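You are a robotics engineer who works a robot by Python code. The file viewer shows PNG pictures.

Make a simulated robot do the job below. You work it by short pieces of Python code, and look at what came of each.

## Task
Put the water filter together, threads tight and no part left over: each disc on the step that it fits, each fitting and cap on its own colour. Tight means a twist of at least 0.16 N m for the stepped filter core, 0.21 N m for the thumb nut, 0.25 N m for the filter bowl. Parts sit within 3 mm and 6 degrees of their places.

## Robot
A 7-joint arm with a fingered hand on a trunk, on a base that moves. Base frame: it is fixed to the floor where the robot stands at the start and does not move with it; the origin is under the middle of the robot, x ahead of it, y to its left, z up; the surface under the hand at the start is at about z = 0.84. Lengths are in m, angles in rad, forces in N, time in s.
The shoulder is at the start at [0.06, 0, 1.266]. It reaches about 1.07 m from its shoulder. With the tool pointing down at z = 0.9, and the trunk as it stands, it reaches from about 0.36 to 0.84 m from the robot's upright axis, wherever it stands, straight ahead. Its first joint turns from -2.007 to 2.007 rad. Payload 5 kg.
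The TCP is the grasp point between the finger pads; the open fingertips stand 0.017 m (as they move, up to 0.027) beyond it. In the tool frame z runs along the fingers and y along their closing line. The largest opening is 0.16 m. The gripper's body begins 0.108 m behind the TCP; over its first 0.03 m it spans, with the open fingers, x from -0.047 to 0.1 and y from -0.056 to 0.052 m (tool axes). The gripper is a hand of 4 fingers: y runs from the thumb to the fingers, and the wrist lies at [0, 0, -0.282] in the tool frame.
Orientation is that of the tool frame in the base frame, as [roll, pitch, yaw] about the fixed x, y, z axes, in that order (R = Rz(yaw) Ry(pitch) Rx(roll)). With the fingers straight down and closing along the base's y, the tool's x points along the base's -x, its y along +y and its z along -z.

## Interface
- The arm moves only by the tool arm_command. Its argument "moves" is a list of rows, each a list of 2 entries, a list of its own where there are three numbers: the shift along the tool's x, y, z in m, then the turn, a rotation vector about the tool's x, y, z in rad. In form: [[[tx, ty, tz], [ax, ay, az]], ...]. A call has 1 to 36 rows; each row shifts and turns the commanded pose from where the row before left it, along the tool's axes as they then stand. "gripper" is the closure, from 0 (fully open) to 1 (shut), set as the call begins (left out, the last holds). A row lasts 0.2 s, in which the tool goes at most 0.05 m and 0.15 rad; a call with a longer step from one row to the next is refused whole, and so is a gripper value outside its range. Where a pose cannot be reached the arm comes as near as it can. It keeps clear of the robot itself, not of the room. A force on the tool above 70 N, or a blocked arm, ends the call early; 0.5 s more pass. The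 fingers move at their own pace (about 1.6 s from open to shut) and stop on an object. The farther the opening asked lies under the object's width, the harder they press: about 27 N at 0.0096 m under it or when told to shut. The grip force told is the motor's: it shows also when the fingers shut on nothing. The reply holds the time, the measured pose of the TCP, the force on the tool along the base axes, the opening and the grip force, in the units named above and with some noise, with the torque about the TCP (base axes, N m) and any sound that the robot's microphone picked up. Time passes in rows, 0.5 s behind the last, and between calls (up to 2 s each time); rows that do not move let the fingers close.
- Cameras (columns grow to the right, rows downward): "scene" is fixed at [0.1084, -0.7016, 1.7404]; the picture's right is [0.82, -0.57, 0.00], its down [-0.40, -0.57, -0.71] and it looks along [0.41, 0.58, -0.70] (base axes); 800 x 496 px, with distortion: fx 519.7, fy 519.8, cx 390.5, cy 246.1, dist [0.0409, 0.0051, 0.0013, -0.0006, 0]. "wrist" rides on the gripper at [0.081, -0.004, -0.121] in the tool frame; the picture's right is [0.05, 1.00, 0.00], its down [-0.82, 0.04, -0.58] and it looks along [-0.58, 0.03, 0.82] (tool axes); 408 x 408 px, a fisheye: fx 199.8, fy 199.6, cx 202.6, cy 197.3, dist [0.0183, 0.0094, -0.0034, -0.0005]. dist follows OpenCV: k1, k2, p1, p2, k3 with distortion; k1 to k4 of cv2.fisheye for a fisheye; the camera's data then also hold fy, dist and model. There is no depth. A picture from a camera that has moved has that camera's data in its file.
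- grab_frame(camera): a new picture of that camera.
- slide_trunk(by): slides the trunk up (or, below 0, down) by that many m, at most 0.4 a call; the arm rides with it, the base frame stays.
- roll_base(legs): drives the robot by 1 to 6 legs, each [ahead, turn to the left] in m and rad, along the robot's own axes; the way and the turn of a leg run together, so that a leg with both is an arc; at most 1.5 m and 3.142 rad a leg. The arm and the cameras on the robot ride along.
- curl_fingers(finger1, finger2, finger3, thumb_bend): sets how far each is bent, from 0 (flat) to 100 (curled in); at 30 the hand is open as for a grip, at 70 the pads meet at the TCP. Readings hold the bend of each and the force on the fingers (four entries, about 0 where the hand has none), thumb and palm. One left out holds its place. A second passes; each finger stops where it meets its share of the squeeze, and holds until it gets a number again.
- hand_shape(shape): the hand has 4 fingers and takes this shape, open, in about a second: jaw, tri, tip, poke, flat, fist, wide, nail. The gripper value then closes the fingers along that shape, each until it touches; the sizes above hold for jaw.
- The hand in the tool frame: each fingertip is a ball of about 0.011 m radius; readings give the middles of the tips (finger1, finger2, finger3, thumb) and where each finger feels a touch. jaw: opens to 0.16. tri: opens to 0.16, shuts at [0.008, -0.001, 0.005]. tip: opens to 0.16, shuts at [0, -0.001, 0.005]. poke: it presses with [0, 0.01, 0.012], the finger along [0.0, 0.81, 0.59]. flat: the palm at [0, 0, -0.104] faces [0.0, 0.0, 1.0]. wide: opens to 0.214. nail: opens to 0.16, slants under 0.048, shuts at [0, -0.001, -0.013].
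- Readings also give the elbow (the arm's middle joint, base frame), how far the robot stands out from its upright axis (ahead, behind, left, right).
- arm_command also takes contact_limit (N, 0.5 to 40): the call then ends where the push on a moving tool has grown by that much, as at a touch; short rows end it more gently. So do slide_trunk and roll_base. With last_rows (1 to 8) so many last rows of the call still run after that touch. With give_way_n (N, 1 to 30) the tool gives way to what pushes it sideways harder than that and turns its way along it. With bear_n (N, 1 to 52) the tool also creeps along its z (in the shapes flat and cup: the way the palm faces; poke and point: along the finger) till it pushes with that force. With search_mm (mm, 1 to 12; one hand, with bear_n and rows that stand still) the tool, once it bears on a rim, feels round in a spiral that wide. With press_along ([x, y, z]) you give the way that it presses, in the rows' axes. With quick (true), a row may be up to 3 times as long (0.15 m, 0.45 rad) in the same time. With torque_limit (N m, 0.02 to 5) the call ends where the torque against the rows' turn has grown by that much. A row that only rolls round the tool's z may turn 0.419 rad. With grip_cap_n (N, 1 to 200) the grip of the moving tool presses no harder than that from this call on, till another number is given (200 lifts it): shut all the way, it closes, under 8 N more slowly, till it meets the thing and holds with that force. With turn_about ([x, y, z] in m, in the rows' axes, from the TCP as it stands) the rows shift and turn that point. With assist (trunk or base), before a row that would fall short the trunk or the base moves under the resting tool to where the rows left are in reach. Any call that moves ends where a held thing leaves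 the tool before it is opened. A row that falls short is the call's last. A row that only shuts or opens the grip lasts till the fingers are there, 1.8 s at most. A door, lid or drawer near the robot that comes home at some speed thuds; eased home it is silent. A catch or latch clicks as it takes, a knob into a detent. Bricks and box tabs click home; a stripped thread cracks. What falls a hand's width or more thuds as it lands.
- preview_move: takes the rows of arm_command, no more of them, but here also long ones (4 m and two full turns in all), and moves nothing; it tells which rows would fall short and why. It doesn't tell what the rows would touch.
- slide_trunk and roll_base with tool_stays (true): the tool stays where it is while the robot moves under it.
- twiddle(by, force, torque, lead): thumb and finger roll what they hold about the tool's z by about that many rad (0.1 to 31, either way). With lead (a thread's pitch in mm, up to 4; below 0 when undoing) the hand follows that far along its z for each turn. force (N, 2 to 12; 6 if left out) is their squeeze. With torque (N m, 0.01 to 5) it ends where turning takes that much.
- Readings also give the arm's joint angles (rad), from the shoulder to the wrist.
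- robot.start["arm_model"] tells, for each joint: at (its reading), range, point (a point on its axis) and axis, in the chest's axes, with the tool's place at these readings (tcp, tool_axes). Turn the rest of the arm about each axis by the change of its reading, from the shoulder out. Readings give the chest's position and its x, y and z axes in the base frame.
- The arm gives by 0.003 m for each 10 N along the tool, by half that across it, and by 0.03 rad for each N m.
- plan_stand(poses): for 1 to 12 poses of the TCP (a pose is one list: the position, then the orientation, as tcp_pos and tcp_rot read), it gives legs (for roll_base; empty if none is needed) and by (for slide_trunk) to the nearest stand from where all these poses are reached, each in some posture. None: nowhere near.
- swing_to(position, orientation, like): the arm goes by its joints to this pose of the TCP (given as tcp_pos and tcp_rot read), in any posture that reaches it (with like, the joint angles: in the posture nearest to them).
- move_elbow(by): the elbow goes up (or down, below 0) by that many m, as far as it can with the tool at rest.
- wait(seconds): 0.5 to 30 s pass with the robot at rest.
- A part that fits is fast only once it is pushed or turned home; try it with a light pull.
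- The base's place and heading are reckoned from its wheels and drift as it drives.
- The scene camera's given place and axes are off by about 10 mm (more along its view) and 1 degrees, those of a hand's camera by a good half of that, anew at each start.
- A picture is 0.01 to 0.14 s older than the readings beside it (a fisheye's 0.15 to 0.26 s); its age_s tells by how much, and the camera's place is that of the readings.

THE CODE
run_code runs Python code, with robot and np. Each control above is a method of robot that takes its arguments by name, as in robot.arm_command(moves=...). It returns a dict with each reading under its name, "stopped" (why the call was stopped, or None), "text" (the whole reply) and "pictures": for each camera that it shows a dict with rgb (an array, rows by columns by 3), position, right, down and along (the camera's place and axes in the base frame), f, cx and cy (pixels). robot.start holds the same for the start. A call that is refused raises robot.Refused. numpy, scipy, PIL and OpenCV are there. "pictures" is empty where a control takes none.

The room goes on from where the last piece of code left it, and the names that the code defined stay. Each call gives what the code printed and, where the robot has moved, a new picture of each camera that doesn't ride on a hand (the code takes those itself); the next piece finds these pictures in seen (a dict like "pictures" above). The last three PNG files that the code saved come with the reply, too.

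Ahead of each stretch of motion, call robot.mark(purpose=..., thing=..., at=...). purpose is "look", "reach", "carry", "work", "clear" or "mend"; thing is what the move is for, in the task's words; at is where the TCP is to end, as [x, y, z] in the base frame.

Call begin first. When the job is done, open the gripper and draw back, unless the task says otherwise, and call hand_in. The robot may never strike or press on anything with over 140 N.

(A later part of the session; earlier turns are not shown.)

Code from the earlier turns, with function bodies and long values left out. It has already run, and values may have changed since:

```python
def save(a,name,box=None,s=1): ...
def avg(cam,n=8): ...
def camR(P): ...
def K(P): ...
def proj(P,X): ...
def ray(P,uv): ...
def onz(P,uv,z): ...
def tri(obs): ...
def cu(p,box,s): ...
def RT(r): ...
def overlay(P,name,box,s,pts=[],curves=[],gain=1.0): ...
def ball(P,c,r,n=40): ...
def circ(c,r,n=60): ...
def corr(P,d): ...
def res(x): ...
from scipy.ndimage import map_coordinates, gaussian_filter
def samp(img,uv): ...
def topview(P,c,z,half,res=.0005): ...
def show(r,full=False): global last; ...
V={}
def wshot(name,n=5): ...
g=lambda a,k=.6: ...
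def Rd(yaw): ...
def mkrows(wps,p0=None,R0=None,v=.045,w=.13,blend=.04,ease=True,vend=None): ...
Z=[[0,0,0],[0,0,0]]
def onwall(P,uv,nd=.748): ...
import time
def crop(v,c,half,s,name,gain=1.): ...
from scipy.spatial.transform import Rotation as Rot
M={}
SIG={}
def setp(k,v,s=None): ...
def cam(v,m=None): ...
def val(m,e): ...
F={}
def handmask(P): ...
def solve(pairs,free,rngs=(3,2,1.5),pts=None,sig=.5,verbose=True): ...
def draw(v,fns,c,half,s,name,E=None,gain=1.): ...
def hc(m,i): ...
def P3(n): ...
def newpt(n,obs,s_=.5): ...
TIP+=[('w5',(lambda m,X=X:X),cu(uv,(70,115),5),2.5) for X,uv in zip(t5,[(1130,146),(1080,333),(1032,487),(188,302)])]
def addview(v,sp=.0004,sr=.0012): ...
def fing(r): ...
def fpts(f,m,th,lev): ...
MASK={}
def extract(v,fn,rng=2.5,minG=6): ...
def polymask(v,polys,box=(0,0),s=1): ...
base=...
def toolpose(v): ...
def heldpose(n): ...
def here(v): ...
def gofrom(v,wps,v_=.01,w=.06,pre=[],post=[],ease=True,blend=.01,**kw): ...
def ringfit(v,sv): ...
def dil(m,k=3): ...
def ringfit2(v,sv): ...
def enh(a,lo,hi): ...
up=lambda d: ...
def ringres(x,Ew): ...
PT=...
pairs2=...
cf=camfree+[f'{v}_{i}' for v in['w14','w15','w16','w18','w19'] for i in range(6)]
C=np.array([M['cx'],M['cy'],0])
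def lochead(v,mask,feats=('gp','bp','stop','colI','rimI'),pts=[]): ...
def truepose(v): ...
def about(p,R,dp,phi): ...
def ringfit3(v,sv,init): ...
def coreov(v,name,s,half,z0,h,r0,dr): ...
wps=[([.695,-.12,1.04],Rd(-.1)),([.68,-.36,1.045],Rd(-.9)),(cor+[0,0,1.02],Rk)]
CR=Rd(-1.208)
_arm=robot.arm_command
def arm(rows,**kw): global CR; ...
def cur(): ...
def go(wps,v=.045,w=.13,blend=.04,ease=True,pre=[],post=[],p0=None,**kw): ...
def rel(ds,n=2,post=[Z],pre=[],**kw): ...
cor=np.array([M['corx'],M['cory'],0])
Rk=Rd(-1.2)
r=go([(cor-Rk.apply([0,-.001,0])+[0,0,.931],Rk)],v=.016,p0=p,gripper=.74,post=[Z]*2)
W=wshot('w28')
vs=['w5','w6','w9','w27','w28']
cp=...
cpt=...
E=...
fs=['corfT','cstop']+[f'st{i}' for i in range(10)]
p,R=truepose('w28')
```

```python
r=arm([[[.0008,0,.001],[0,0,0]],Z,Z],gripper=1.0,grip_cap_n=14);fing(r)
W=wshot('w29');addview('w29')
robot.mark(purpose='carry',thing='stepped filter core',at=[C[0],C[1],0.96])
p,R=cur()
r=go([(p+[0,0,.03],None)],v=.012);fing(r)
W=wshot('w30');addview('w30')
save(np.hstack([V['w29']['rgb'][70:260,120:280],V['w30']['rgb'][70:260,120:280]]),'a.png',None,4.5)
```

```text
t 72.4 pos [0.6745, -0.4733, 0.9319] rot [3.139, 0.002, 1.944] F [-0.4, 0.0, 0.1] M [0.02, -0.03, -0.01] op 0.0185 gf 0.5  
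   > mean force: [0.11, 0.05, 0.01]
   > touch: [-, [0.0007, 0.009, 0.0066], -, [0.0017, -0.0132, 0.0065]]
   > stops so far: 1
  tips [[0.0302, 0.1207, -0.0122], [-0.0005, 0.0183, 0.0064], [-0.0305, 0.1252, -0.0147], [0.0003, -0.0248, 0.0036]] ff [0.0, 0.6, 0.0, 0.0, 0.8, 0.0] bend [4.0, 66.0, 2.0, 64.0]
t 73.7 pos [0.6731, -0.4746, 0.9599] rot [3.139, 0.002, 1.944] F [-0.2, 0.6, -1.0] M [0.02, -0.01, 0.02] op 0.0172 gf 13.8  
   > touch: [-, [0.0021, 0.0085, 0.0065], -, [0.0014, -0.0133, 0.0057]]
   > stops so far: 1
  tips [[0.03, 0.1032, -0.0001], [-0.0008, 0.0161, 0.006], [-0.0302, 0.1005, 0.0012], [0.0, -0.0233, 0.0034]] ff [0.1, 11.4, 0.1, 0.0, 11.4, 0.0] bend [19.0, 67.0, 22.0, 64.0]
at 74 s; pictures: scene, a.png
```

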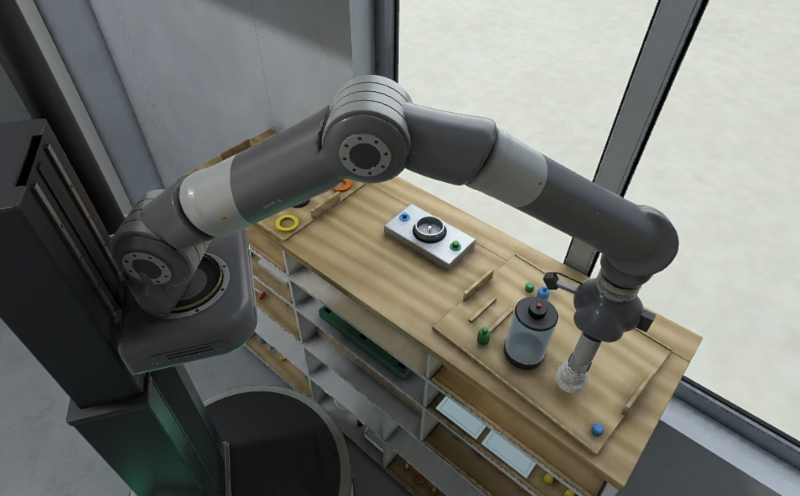

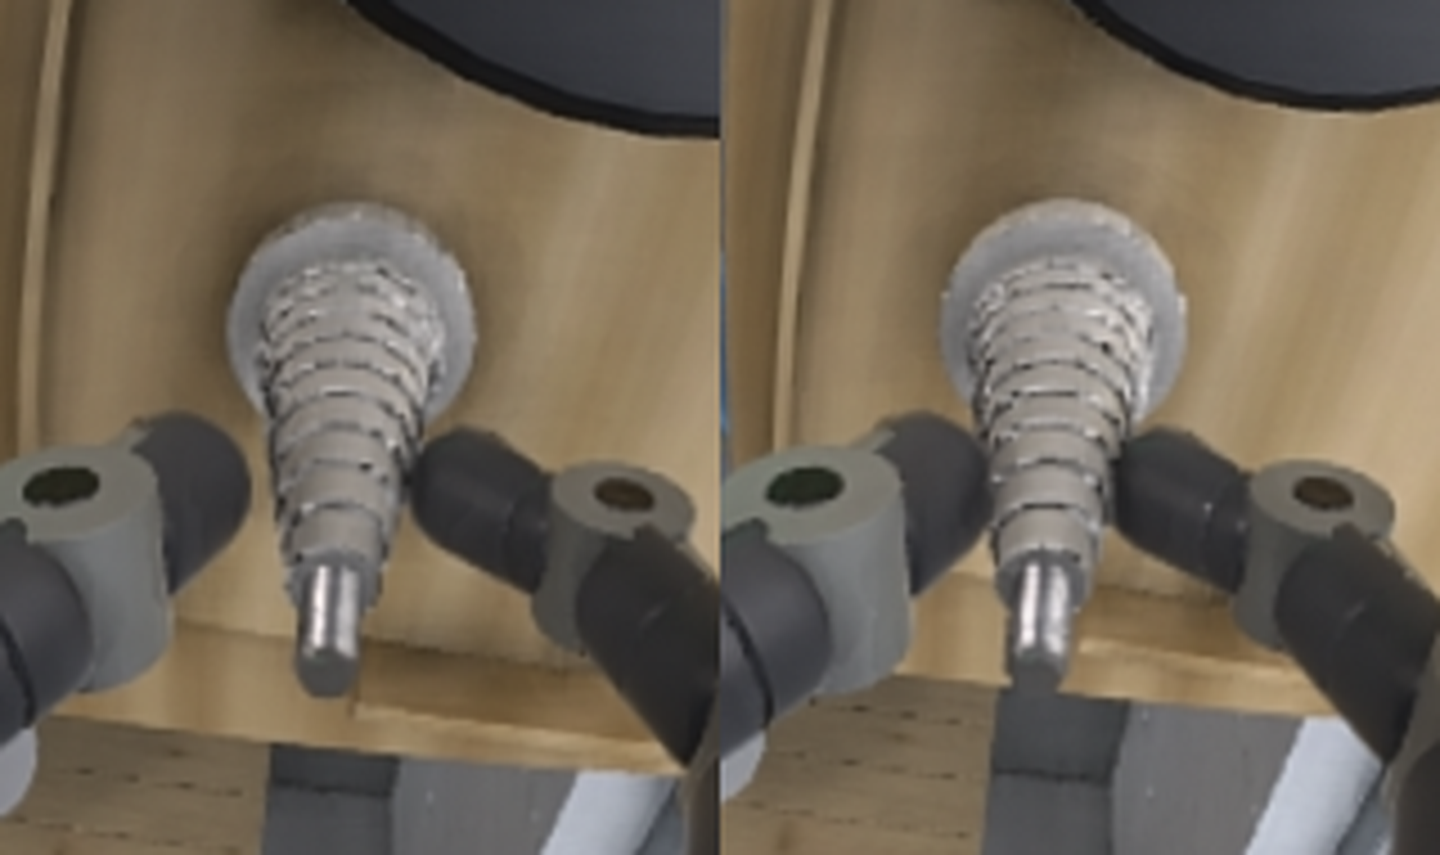

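```python
Rk=Rd(.8);ct=np.array([.003,-.0024,0])
wps=[([.675,-.47,1.085],Rd(-1.1)),([.69,-.30,1.115],Rd(-.3)),([.70,-.08,1.06],Rd(.55)),(C-Rk.apply(ct)+[0,0,.983],Rk)]
print(robot.preview_move(moves=mkrows(wps,*cur(),blend=.06))['text'])
r=go(wps,blend=.06,post=[Z]);fing(r);print(r['joint angles'])
W=wshot('w31');addview('w31');overlay(W,'a.png',(90,40,310,270),5,[],[proj(W,circ(C+[0,0,M['zCi']],M['rCi']))],1.1)
V['s31']=avg('scene',5);save(g(V['s31']['rgb'],.8),'b.png',(380,150,490,270),9)
```

```text
every row is in reach
fingertips at the last pose, as now bent (base frame): [[0.605, 0.054, 0.983], [0.689, 0.015, 0.978], [0.65, 0.095, 0.983], [0.717, -0.013, 0.98]]
t 78.2 pos [0.7006, 0.0041, 0.9831] rot [3.138, -0.004, -2.344] F [-0.2, -0.2, -0.3] M [0.01, -0.01, 0.01] op 0.0173 gf 14.2  
   > touch: [-, [0.0025, 0.0091, 0.006], -, [0.0014, -0.0121, 0.0047]]
   > stops so far: 1
  tips [[0.0304, 0.0936, 0.0035], [-0.0008, 0.0161, 0.006], [-0.0296, 0.0951, 0.0041], [0.0, -0.0233, 0.0034]] ff [0.0, 12.2, 0.0, 0.1, 12.1, 0.0] bend [27.0, 67.0, 27.0, 64.0]
[-0.016, 0.597, 0.504, 1.726, -0.637, 1.07, -2.325]
at 78 s; pictures: scene, a.png, b.png
```

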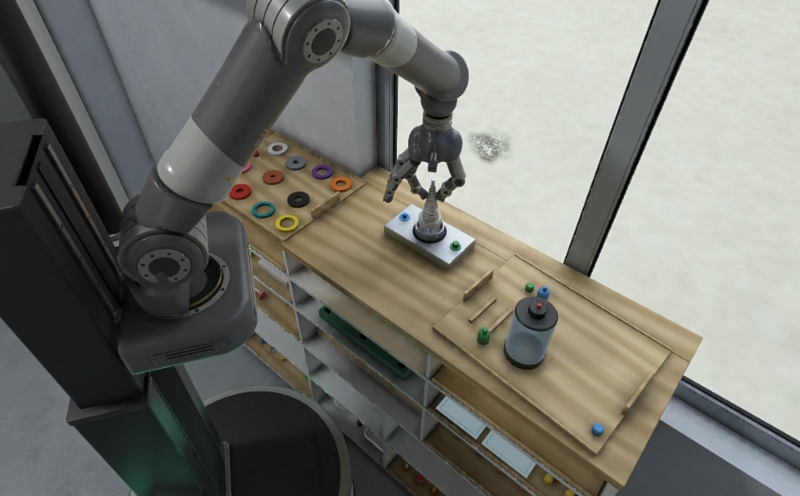

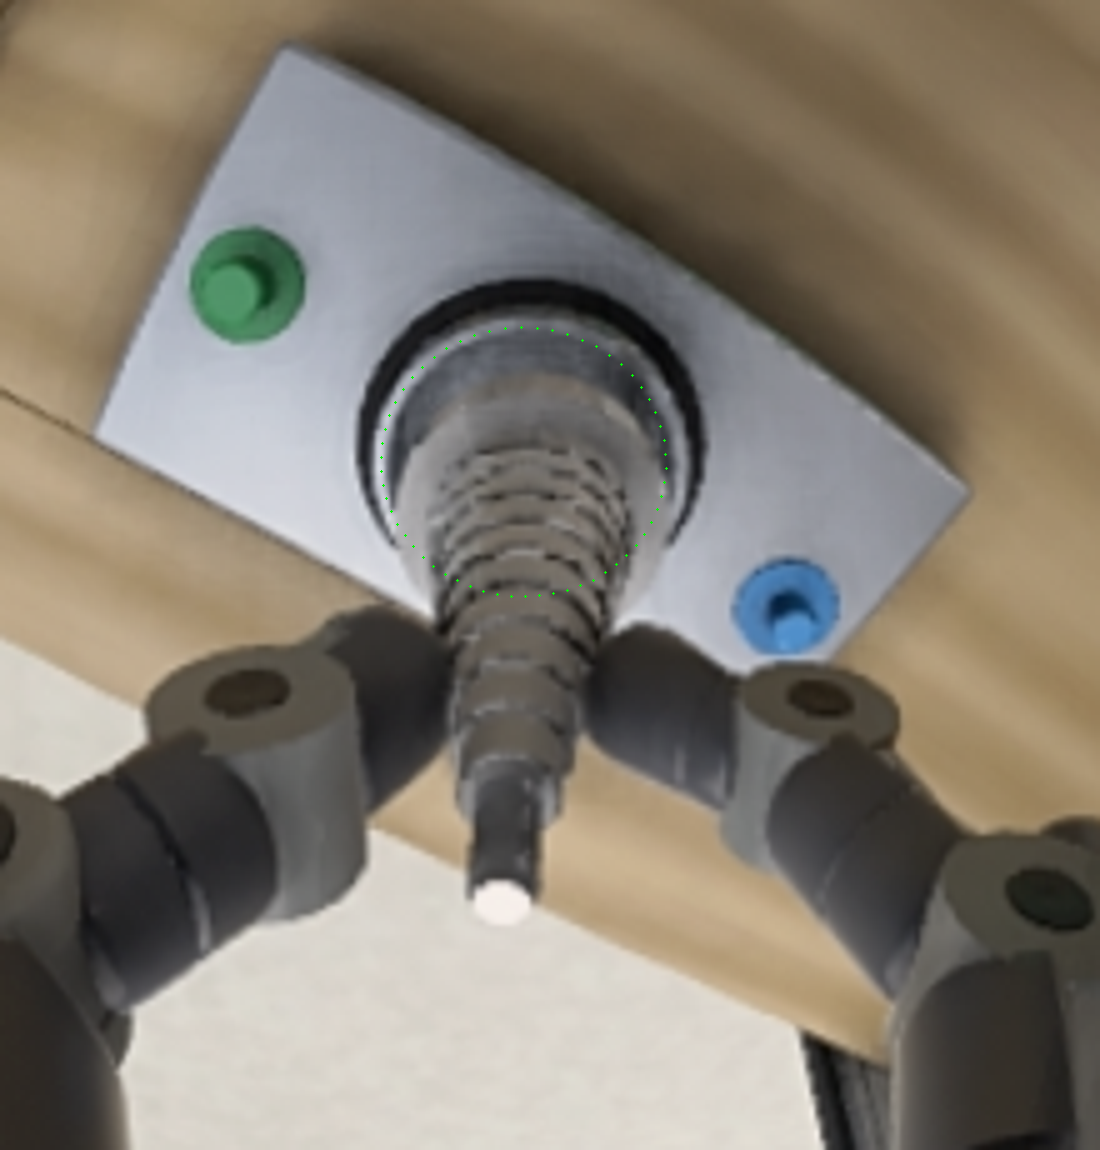

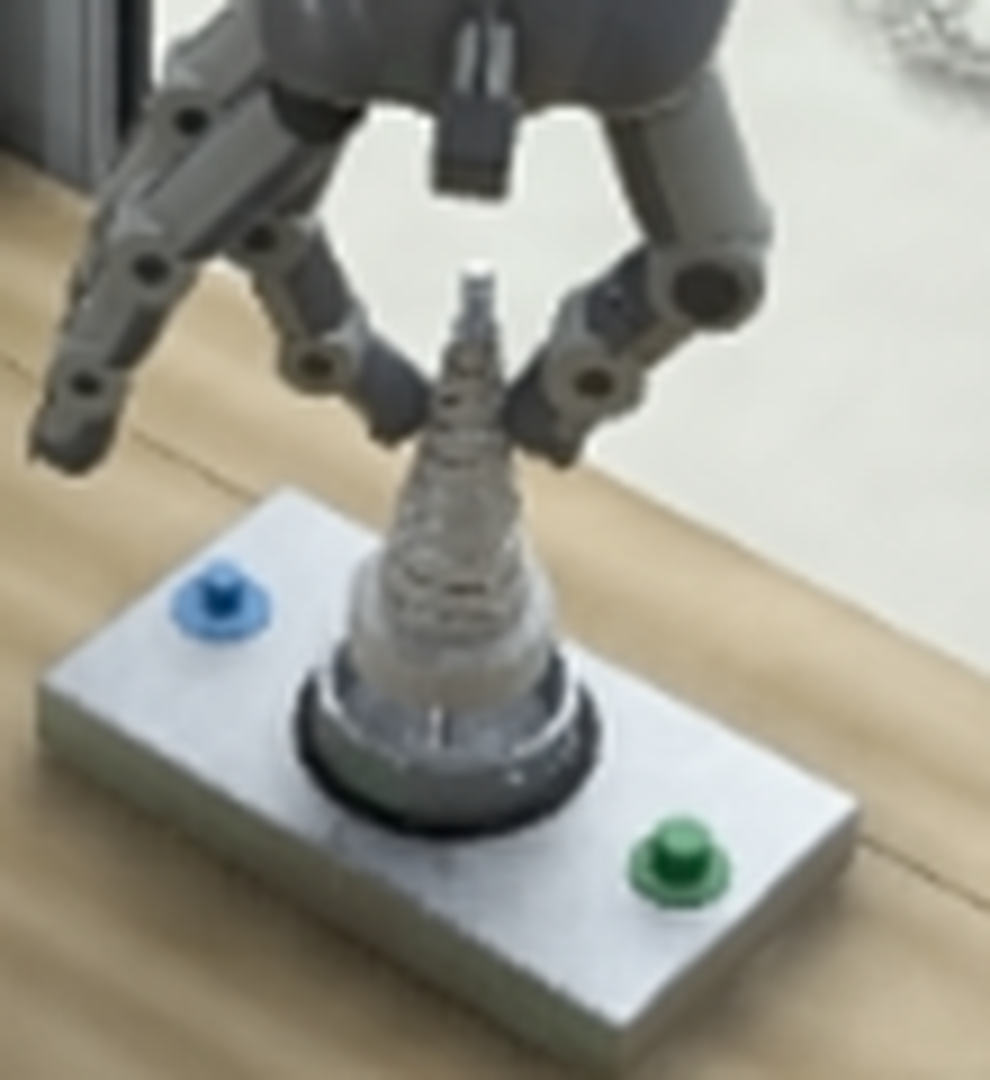

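```python
zb=.846
hk=heldpose('hk')
F['kfl']=dict(k='cyl',pose=hk,z0=.0005,z1=M['corz']-zb,r='corR',side='notfar',n=48)
F['kflT']=dict(k='circ',pose=hk,z1=M['corz']-zb,r='corR',n=48,side='far')
for i in range(10): F[f'kst{i}']=dict(k='dark',pose=hk,z1=M['sz0']-zb+M['sh']*i,r=M['sr0']-M['sdr']*i,side='near',w=10,n=40,minG=3)
ktop=lambda m:hk(m)[1]+hk(m)[0][:,2]*(M['ctopz']-zb)
def setpose(n,R,p):
    nrm=R[:,2];setp(n+'x',p[0]);setp(n+'y',p[1]);setp(n+'z',p[2]);a=np.cross([0,0,1],nrm);a*=np.arccos(nrm[2])/max(np.linalg.norm(a),1e-12);setp(n+'a',a[0]);setp(n+'b',a[1])
def up(nrm): 
    nrm=nrm/np.linalg.norm(nrm);return np.stack([nrm,nrm,nrm],1)
p,R=truepose('w30');setpose('hk',np.eye(3),p+R.apply([.003,-.0024,.0855]))
mkk=polymask('w30',[[(0,440),(170,400),(275,440),(270,520),(190,600),(190,700),(0,855)],[(385,470),(450,415),(680,460),(720,600),(720,855),(500,650),(385,540)]],(120,70),4.5).copy()
kp=['kfl','kfl']+[f'kst{i}' for i in range(2,10)]
uvt=cu((501,902),(90,40),5)
E=solve([('w30',f) for f in kp],['hk'+a for a in'xyzab'],rngs=(2.5,1.5,1.2),pts=[('w30',ktop,uvt,.3)])
Rr,pr=hk(M);kt=R.inv().apply(pr-p);kn=R.inv().apply(Rr[:,2]);print('core base in tool',kt,kn)
draw('w30',kp,pr+[0,0,.07],70,8,'a.png',E)
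F['rgO']=dict(k='cyl',x=.7005,y=-.0019,z0=M['zH']+.001,z1=M['zH']+.0045,r='oRo',side='notfar',n=48)
MASK['w31']=mkk;addview('w31',.0012,.0015)
E0=solve([('w31',f) for f in['gp','gp','bp','bp']],[f'w31_{i}' for i in range(6)],rngs=(3,2,1.5),pts=[('w31',P3('gpt'),cu((229,290),(90,40),5),.5),('w31',P3('bpt'),cu((794,630),(90,40),5),.5)])
p,R=truepose('w31');print([round(float(1e3*M[f'w31_{i}']),1) for i in range(6)],p)
setpose('hk',up(R.apply(kn)),p+R.apply(kt));print('pred',hk(M)[1]-C,hk(M)[0][:,2])
E=solve([('w31',f) for f in kp],['hk'+a for a in'xyzab'],rngs=(1.5,1.2),pts=[('w31',ktop,uvt,.3)]);print('fit',hk(M)[1]-C,hk(M)[0][:,2])
draw('w31',kp+['gp','bp','rgO','rimI'],hk(M)[1]+[0,0,.05],85,7,'b.png',E+E0);draw('s31',['kfl','kflT','kst9'],hk(M)[1]+[0,0,.05],45,11,'c.png')
```

```text
hkx=0.6692(0.1) hky=-0.4726(0.1) hkz=0.8757(0.6) hka=0.0029(3.3) hkb=-0.0010(1.7)
rms px w30.kst7:0.31 w30.kst8:0.49
pts [[-0.1, -0.2]]
core base in tool [ 0.0018 -0.0026  0.0843] [-0.0037  0.     -1.    ]

rms px 
pts [[0.8, 0.4], [0.2, -0.5]]
[-1.4, -0.5, -1.7, 0.7, -0.4, -1.3] [0.7005 0.0029 0.9836]
pred [0.0007 0.0018 0.8994] [0.0076 0.0019 1.    ]
hkx=0.7004(0.1) hky=-0.0003(0.1) hkz=0.9019(0.7) hka=0.0091(3.0) hkb=-0.0022(2.8)
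rms px w31.kst7:0.58 w31.kst9:0.34
pts [[-0.1, -0.0]]
fit [0.0004 0.0018 0.9019] [-0.0022 -0.0091  1.    ]
at 78 s; pictures: a.png, b.png, c.png
```

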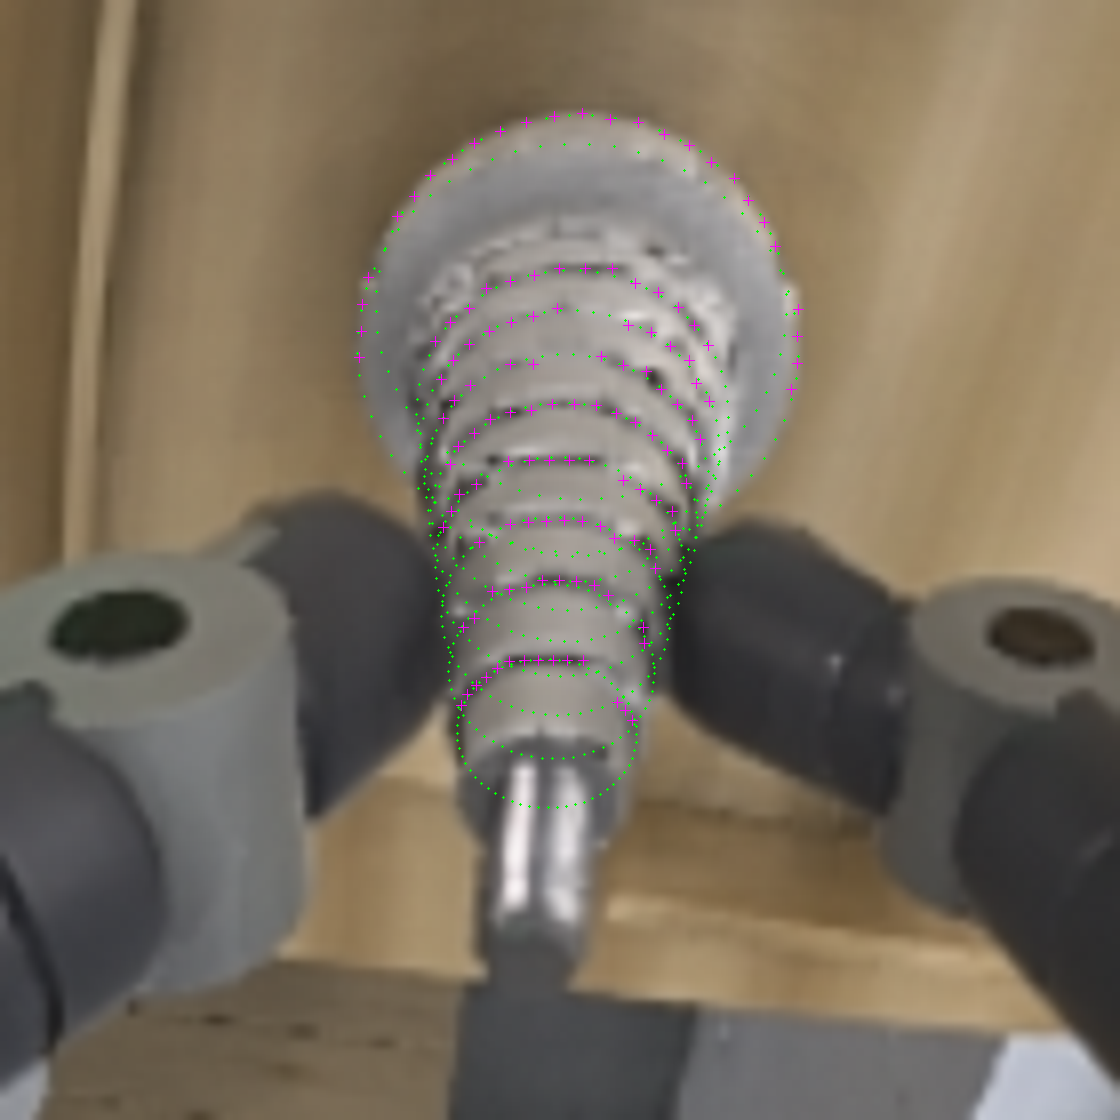

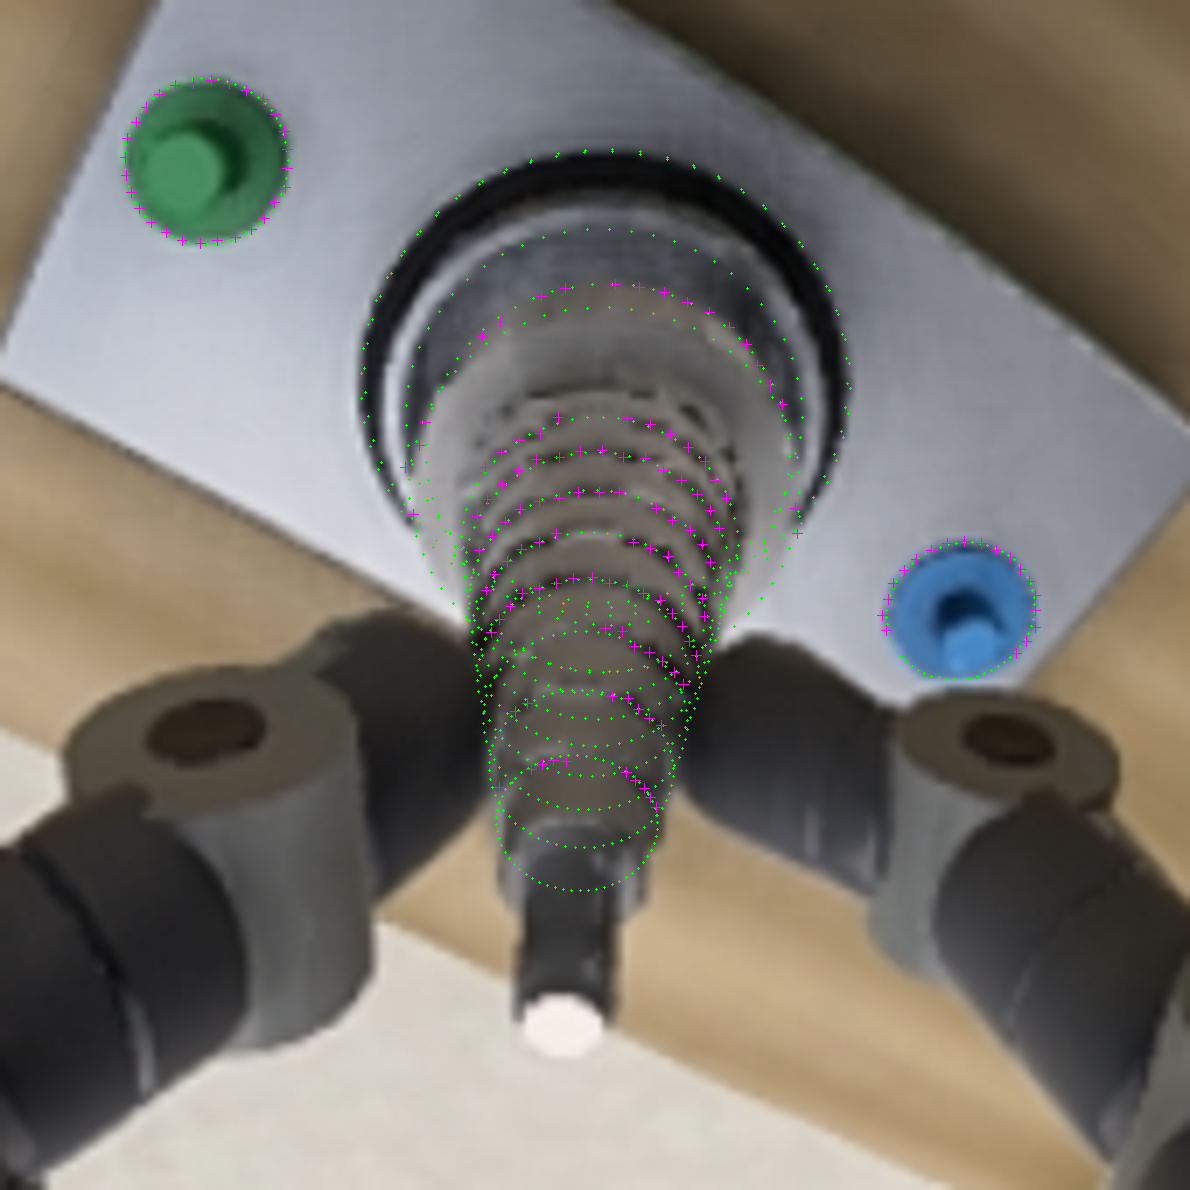

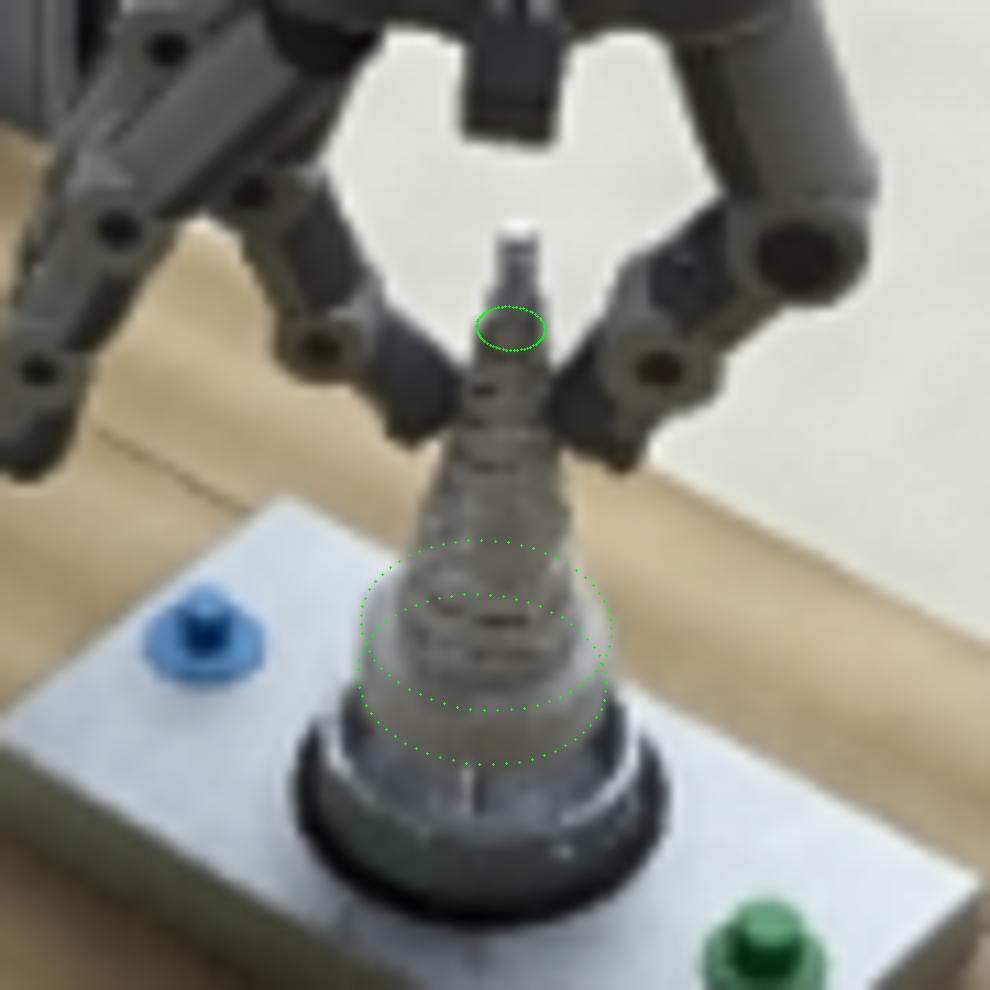

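```python
def corefit(v,name='a.png'):
    W=wshot(v);MASK[v]=mkk;addview(v,.0012,.0015)
    E0=solve([(v,f) for f in['gp','gp','bp','bp','rgO']],[f'{v}_{i}' for i in range(6)],rngs=(3,2,1.5),pts=[],verbose=False)
    p,R=truepose(v);setpose('hk',up(R.apply(kn)),p+R.apply(kt));print('tcp',p,'core by grip',hk(M)[1]-C,hk(M)[0][:,2])
    draw(v,['kfl','kst5','kst9','gp','bp','rgO','rimI'],hk(M)[1]+[0,0,.05],85,7,name,E0);return p,R
r=rel([[-.0006,-.0018,-.008],[0,0,-.005]],n=2);fing(r)
p,R=corefit('w32')
```

```text
t 79.6 pos [0.7003, 0.0018, 0.9709] rot [3.138, -0.004, -2.344] F [0.2, -0.5, 0.1] M [0.0, 0.0, 0.01] op 0.0173 gf 14.4  
   > touch: [-, [0.0021, 0.0087, 0.0058], -, [0.0026, -0.0129, 0.0042]]
   > stops so far: 1
  tips [[0.0304, 0.0936, 0.0035], [-0.0008, 0.0161, 0.006], [-0.0296, 0.0951, 0.0041], [0.0, -0.0233, 0.0034]] ff [0.0, 12.2, 0.0, 0.1, 12.1, 0.0] bend [27.0, 67.0, 27.0, 64.0]
tcp [0.7    0.0014 0.9707] core by grip [0.0003 0.0003 0.8865] [0.0064 0.0027 1.    ]
at 80 s; pictures: scene, a.png
```

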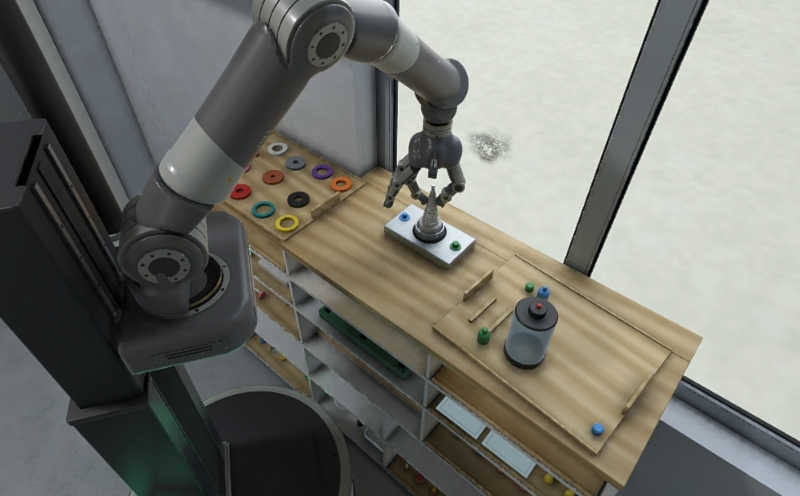

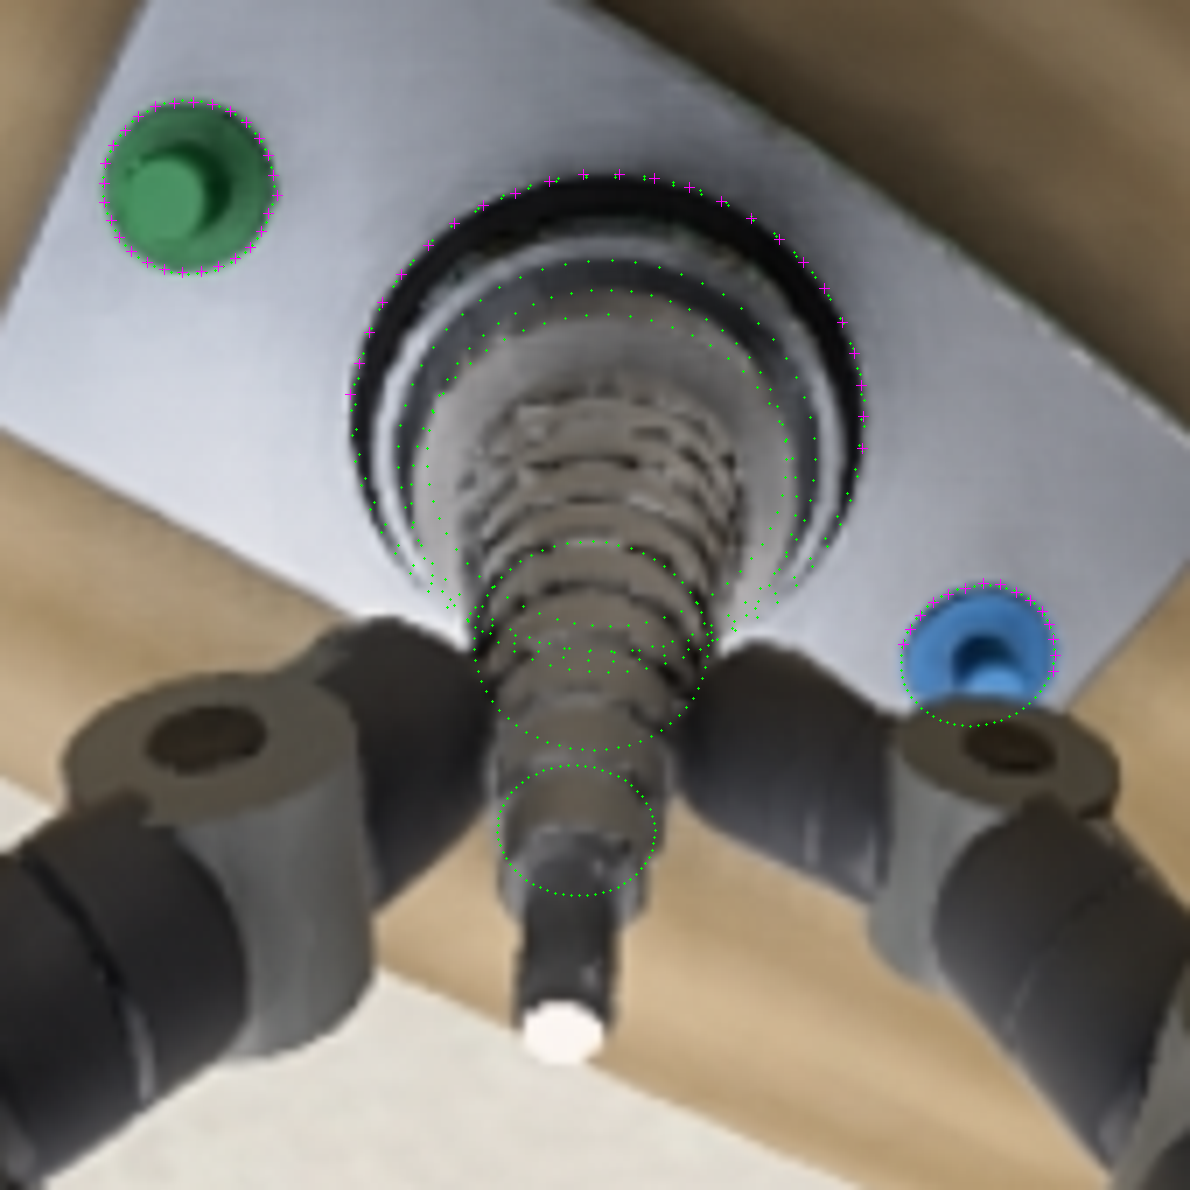

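```python
r=rel([[-.0002,-.0002,-.002],[0,0,-.006],[0,0,-.006],[0,0,-.006]],n=2,post=[],contact_limit=4);fing(r)
p,R=corefit('w33')
```

```text
t 81.7 pos [0.6986, 0.0021, 0.9583] rot [3.138, -0.004, -2.344] F [-1.5, -0.1, 0.1] M [0.01, -0.01, -0.03] op 0.0175 gf 14.2 STOP: stopped in row 8: the force on the tool changed by as much as was asked; the commanded pose now lies on the row's line, as far along as the tool got
   > touch: [-, [0.0025, 0.0093, 0.0063], -, [0.0016, -0.0131, 0.0053]]
   > stops so far: 1
   > stopped in row 8: the force on the tool changed by as much as was asked; the commanded pose now lies on the row's line, as far along as the tool got
  tips [[0.0304, 0.0936, 0.0035], [-0.0008, 0.0161, 0.006], [-0.0296, 0.0951, 0.0041], [-0.0001, -0.0233, 0.0035]] ff [0.0, 13.3, 0.0, 0.1, 13.2, 0.1] bend [27.0, 67.0, 27.0, 64.0]
tcp [0.6991 0.0007 0.9575] core by grip [-0.0007 -0.0004  0.8733] [0.0077 0.0028 1.    ]
at 82 s; pictures: scene, a.png
```

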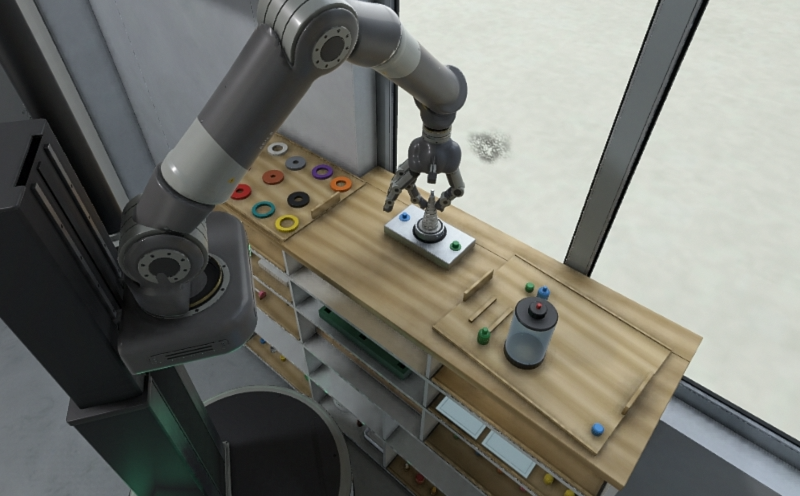

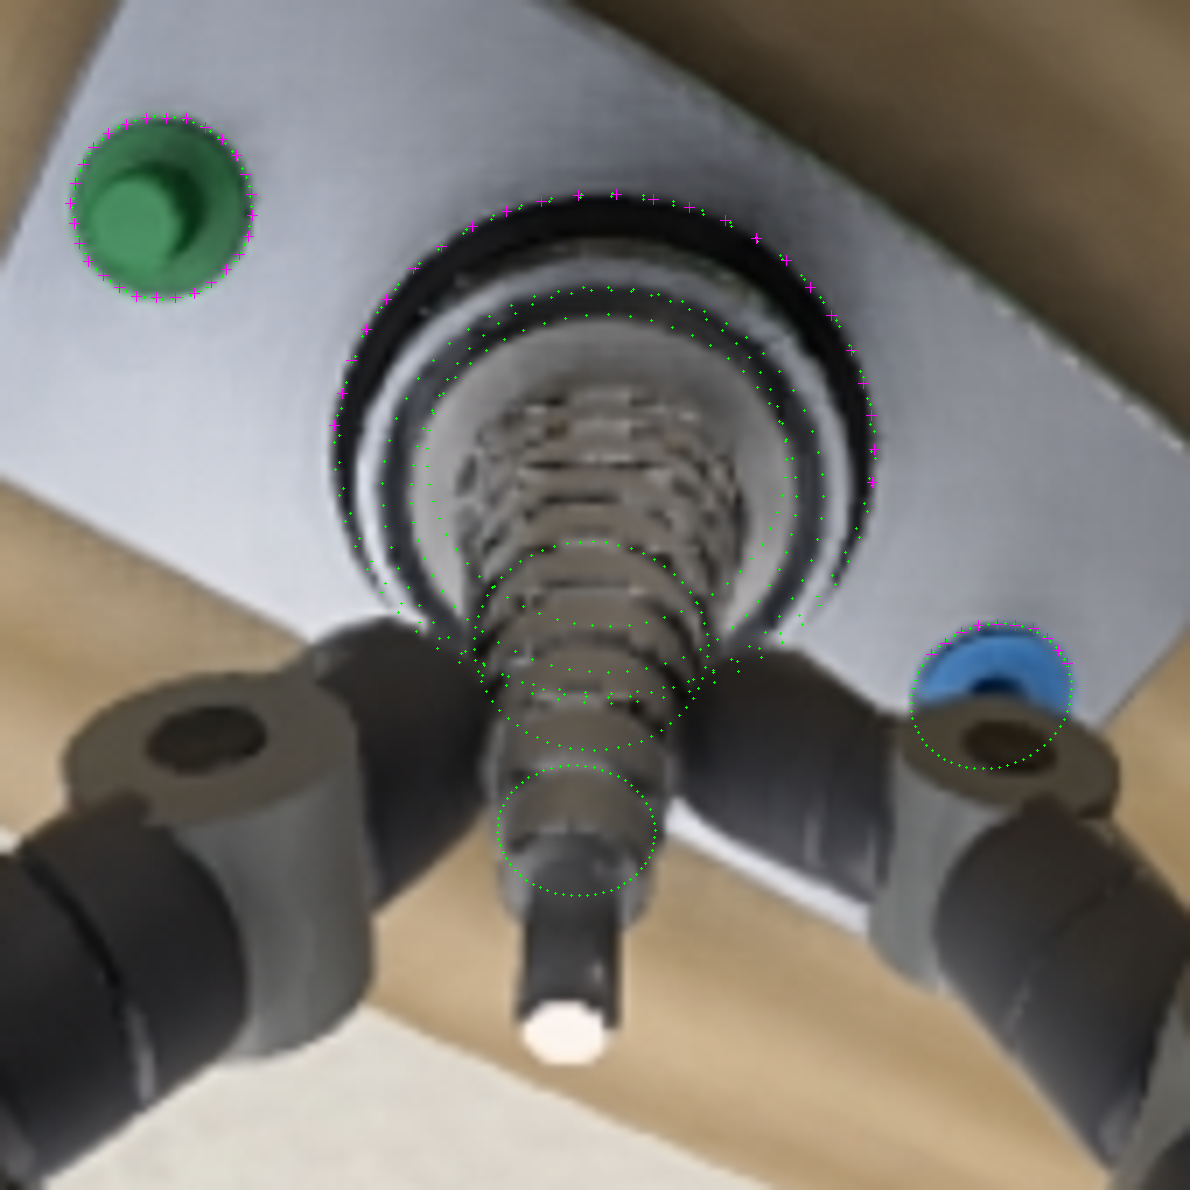

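```python
robot.mark(purpose='work',thing='stepped filter core',at=[0.70,-0.002,0.951])
def roll(tot,step=.4,ax=(0,0,0),ramp=True,dz=0,**kw):
    n=int(np.ceil(abs(tot)/step))+(1 if ramp else 0);w=np.ones(n)
    if ramp and n>2: w[0]=w[-1]=.5
    w=w/w.sum()
    rows=[[[0,0,float(dz*a)],[0,0,float(tot*a)]] for a in w]
    if any(ax): kw['turn_about']=[float(a) for a in ax]
    r=arm(rows,**kw);print('   q7',r['joint angles'][6],'Mz',r['moment'][2]);return r
try:
    r=roll(5.1,.4,(.002,-.0024,0),bear_n=4,torque_limit=.18)
except robot.Refused as e: print(e)
fing(last)
W=wshot('w34');overlay(W,'a.png',(90,40,310,270),4,[],[proj(W,circ(C+[0,0,M['zCi']],M['rCi']))],1.1)
```

```text
t 86.3 pos [0.6949, -0.0, 0.9568] rot [-3.14, -0.001, -1.165] F [-1.3, 3.3, 2.4] M [0.03, 0.02, -0.01] op 0.0183 gf 13.8  
   > touch: [-, [0.0008, 0.008, 0.0062], -, [0.0019, -0.0131, 0.005]]
   > stops so far: 1
   q7 2.115 Mz -0.01
  tips [[0.0304, 0.0936, 0.0035], [-0.0008, 0.0161, 0.006], [-0.0296, 0.0951, 0.0041], [-0.0001, -0.0233, 0.0035]] ff [0.1, 13.7, 0.0, 0.0, 13.9, 0.1] bend [27.0, 68.0, 27.0, 64.0]
at 86 s; pictures: scene, a.png
```

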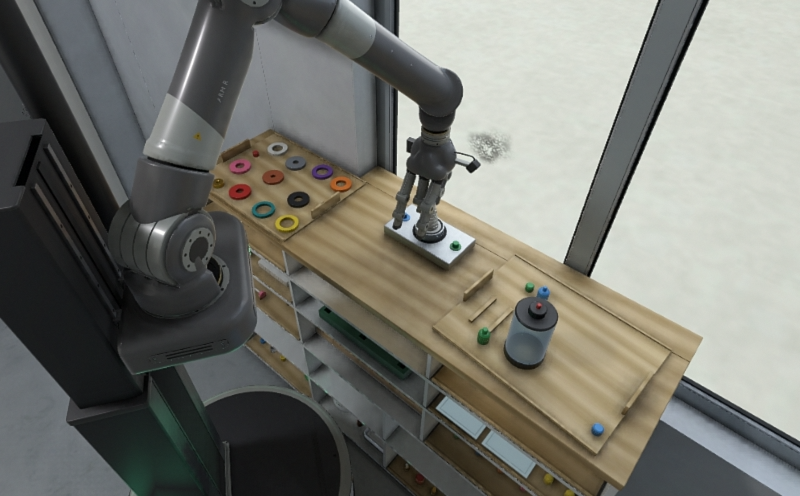

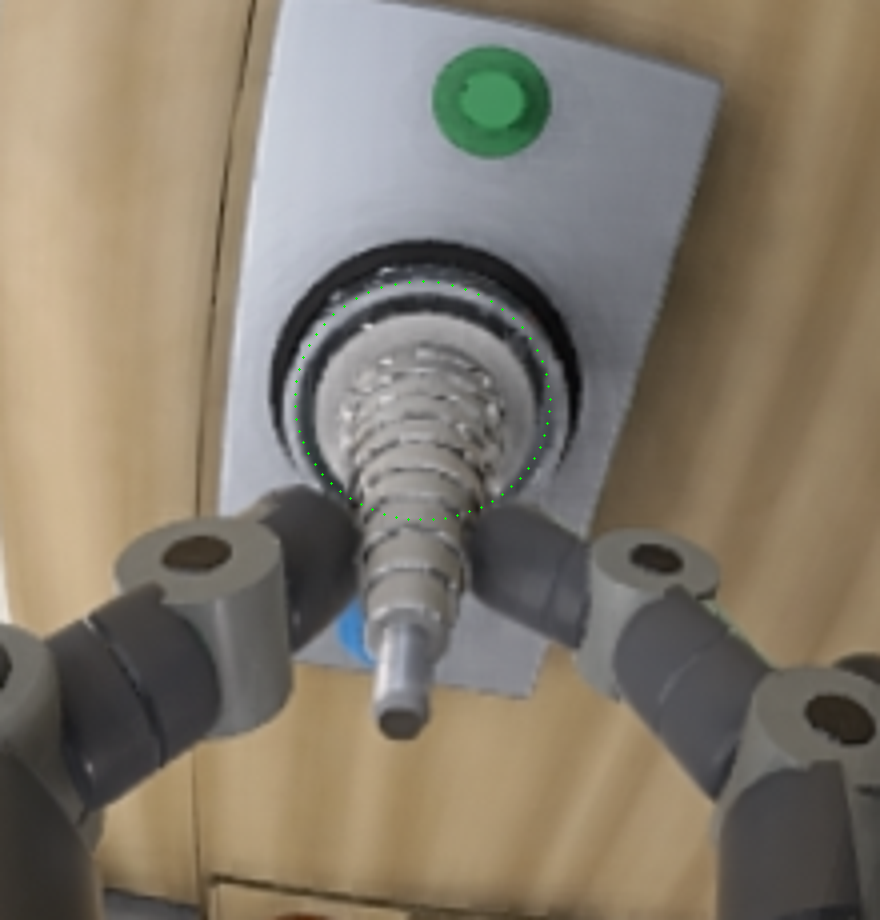

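```python
v='w34';MASK[v]=mkk;addview(v,.004,.0015)
pp=[(v,P3('gpt'),cu((493,98),(90,40),4),.5),(v,lambda m:hc(m,3),cu((722,84),(90,40),4),.7),(v,lambda m:hc(m,0),cu((529,696),(90,40),4),.7)]
E=solve([],[f'{v}_{i}' for i in range(3)],rngs=(1,),pts=pp);E0=solve([(v,f) for f in['gp','gp','rgO']],[f'{v}_{i}' for i in range(6)],rngs=(2,1.5),pts=pp)
print([round(float(1e3*M[f'{v}_{i}']),1) for i in range(6)],truepose(v)[0],toolpose(v)[1])
setp('rgx',.7005);setp('rgy',-.0019);F['rgO'].update(x='rgx',y='rgy',z0=lambda m:m['zH']+.001,z1=lambda m:m['zH']+.0045)
PT+=pp
for u in['w20','w22','w24','w25','w26','w31','w32','w33','w34']:
    for i in range(6): SIG[f'{u}_{i}']=(0,.0009 if i<3 else .0015)
for u in['w0','w1','w2','w3','w4','w5','w6','w9','w10','w13','w14','w15','w16','w18','w19']:
    for i in range(6): SIG[f'{u}_{i}']=(0,.0009 if i<3 else .0015)
for u in ['w20','w22','w24','w25','w26']:
    rg=(gaussian_filter(V[u]['rgb'].astype(float).mean(2),.7)<45);MASK[u]=MASK[u]|dil(rg,3) if u!='w26' else MASK[u]
pairs3=pairs2+[(u,f) for u in['w20','w22','w24','w25','w26'] for f in['gp','bp','stop','colI','rimI']]+[(u,f) for u in['w31','w32','w33'] for f in['gp','bp','rgO']]+[('w34','gp'),('w34','rgO'),('w26','rgO')]
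cf3=cf+[f'{u}_{i}' for u in['w20','w22','w24','w25','w26','w31','w32','w33','w34'] for i in range(6)]
PT=[p for p in PT if p[1](M)[2]<.96]
base3=[b for b in base if not b.startswith('ctop')]+['zF','zS','rS','zCi','rgx','rgy']
t=time.time();E=solve(pairs3,cf3+base3,rngs=(1.5,1.5),pts=PT+TIP);print(time.time()-t)
for u in['w4','w5','w6','w9','w10','w13','w14','w15','w16','w18','w19','w20','w22','w24','w25','w26','w31','w32','w33','w34']: print(u,[round(float(1e3*M[f'{u}_{i}']),1) for i in range(6)])
```

```text
rms px 
pts [[-0.3, 0.7], [-1.0, -1.7], [2.5, 0.3]]

rms px w34.rgO:1.00
pts [[0.1, 0.9], [-0.8, -1.4], [2.4, 0.1]]
[-2.5, -3.0, -2.4, -0.0, 1.7, -2.7] [ 0.6988 -0.0015  0.9568] [0.6951 0.0009 0.9566]
S0=-0.0013(2.2) S1=-0.0020(2.1) S2=-0.0053(1.6) S3=-0.0171(1.6) S4=-0.0067(1.7) S5=-0.0114(1.3) W0=0.0045(0.4) W1=0.0059(0.5) W2=0.0086(0.5) W3=-0.0063(1.4) W4=-0.0045(1.3) W5=0.0084(1.2) A0=-0.0013(1.3) A1=-0.0006(1.6) A2=-0.0016(2.2) B0=-0.0014(1.0) B1=0.0001(1.3) B2=-0.0019(1.6) hx=0.6988(0.4) hy=-0.0014(0.4) hyaw=0.2642(2.7) hL=0.0986(0.3) hW=0.0533(0.3) zH=0.8664(0.6) zD=0.8542(1.0) studx=0.6988(0.5) study=-0.0019(0.4) studz=0.8836(0.8) gptx=0.7191(0.5) gpty=-0.0773(0.5) gptz=0.8794(0.9) bptx=0.6784(0.5) bpty=0.0732(0.5) bptz=0.8799(0.9) gcaptx=0.7855(1.5) gcapty=-0.2577(1.9) gcaptz=0.8608(2.9) bfittx=0.7908(1.6) bfitty=-0.2915(1.8) bfittz=0.8832(3.1) tealx=0.4048(0.7) tealy=0.3166(1.0) redx=0.3833(0.9) redy=0.4181(1.2) brownx=0.4834(0.9) browny=0.4267(1.2) blackx=0.4976(0.7) blacky=0.3030(1.0) purplex=0.6074(0.8) purpley=0.3725(1.1) greyx=0.5646(0.9) greyy=0.4501(1.2) cx=0.6988(0.4) cy=-0.0019(0.4) zC=0.8899(0.6) rC=0.0332(0.1) rCo=0.0343(0.2) rCi=0.0312(0.1) bpx=0.6783(0.4) bpy=0.0733(0.4) gpx=0.7192(0.4) gpy=-0.0772(0.4) rP=0.0141(0.0) ox=0.7653(0.8) oy=-0.4797(0.8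) o1x=0.7704(0.6) o1y=-0.4714(0.6) zR=0.8465(0.2) oh=0.0034(0.3) oRo=0.0416(0.1) oRi=0.0358(0.1) rD=0.0291(0.1) zT=0.8465(1.0) bx=0.6588(0.5) by=-0.3705(0.5) bz0=0.9731(0.6) bz1=0.9755(0.5) bR=0.0387(0.2) zF=0.8679(0.6) zS=0.8835(0.6) rS=0.0040(0.0) zCi=0.8895(0.6) rgx=0.6999(0.4) rgy=-0.0014(0.4)
rms px w2.gp:0.32 w13.colI:0.41 w13.rimI:0.71 w18.colI:0.39 w18.rimI:0.63 w19.rimI:0.34 w22.rimI:0.34 w25.colI:0.64 w34.rgO:0.38
pts [[-0.2, -0.9], [-0.3, 0.1], [-0.3, -0.2], [-0.3, -0.4], [0.2, -0.3], [-0.4, -0.5], [-0.1, -0.6], [-0.2, 0.0], [-0.1, 0.7], [-0.1, 0.0], [-0.2, 0.3], [-0.4, 0.0], [-0.1, -0.3], [-0.0, 0.1], [-0.2, 0.4], [0.1, -0.0], [-0.1, -0.0], [-0.1, 0.1], [0.0, 0.2], [-0.7, -0.5], [0.1, 0.5], [-0.2, 0.3], [0.7, 0.0], [-0.0, -0.3], [-0.6, -0.3], [0.0, 0.1], [0.1, 0.0], [-0.1, -0.2], [-0.1, -0.0], [-0.0, 0.5], [-0.4, 0.1], [0.2, 0.5], [0.3, -0.3], [0.0, -0.2], [0.2, -0.1], [-0.1, -0.2], [-0.3, 0.8], [0.1, -0.3], [-0.2, 0.4], [-1.0, -1.1], [1.5, 0.4], [-0.8, -0.5], [-0.8, -0.7], [-0.4, -1.2], [-0.2, 2.9], [1.4, 0.2], [0.9, -0.2], [2.0, -1.9], [-0.4, 1.7]]
48.873767137527466
w4 [0.2, 0.1, 0.5, -0.7, 0.3, -1.7]
w5 [0.0, -0.3, 0.1, 0.5, -0.1, -0.1]
w6 [-0.1, 0.3, -0.3, 0.0, -0.0, -0.0]
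w9 [-0.0, 0.3, -0.1, -0.1, 0.0, 0.0]
w10 [0.0, -0.5, 0.3, 0.3, 0.3, 0.2]
w13 [-0.2, 0.8, -0.1, -0.4, 0.2, 0.2]
w14 [-0.7, -0.8, -0.6, 0.4, -0.2, -0.2]
w15 [-0.4, -0.6, -1.3, 0.4, -0.1, -0.1]
w16 [-1.3, 0.3, -0.0, -0.1, -0.5, -0.3]
w18 [0.1, 0.4, 0.4, -0.5, 0.1, 0.3]
w19 [1.5, 0.5, 0.3, -0.5, -0.1, 3.2]
w20 [0.5, -1.1, 0.8, 0.6, 0.3, -0.5]
w22 [0.3, -0.6, -0.5, 0.5, -0.1, -0.2]
w24 [0.7, -0.2, 0.9, 0.3, 0.3, 0.0]
w25 [-0.2, 0.6, -0.5, -0.4, -0.2, 0.9]
w26 [1.0, 0.5, 1.8, -0.6, 0.2, 0.4]
w31 [-0.4, 0.1, -1.3, 0.3, -0.4, -0.2]
w32 [-0.3, 0.8, -0.3, -0.5, -0.2, 0.3]
w33 [0.7, -0.2, -0.2, 0.0, 0.2, 0.9]
w34 [-1.0, -1.4, -0.5, 0.6, 1.6, -3.2]
at 86 s; pictures: none, as the robot has not moved
```

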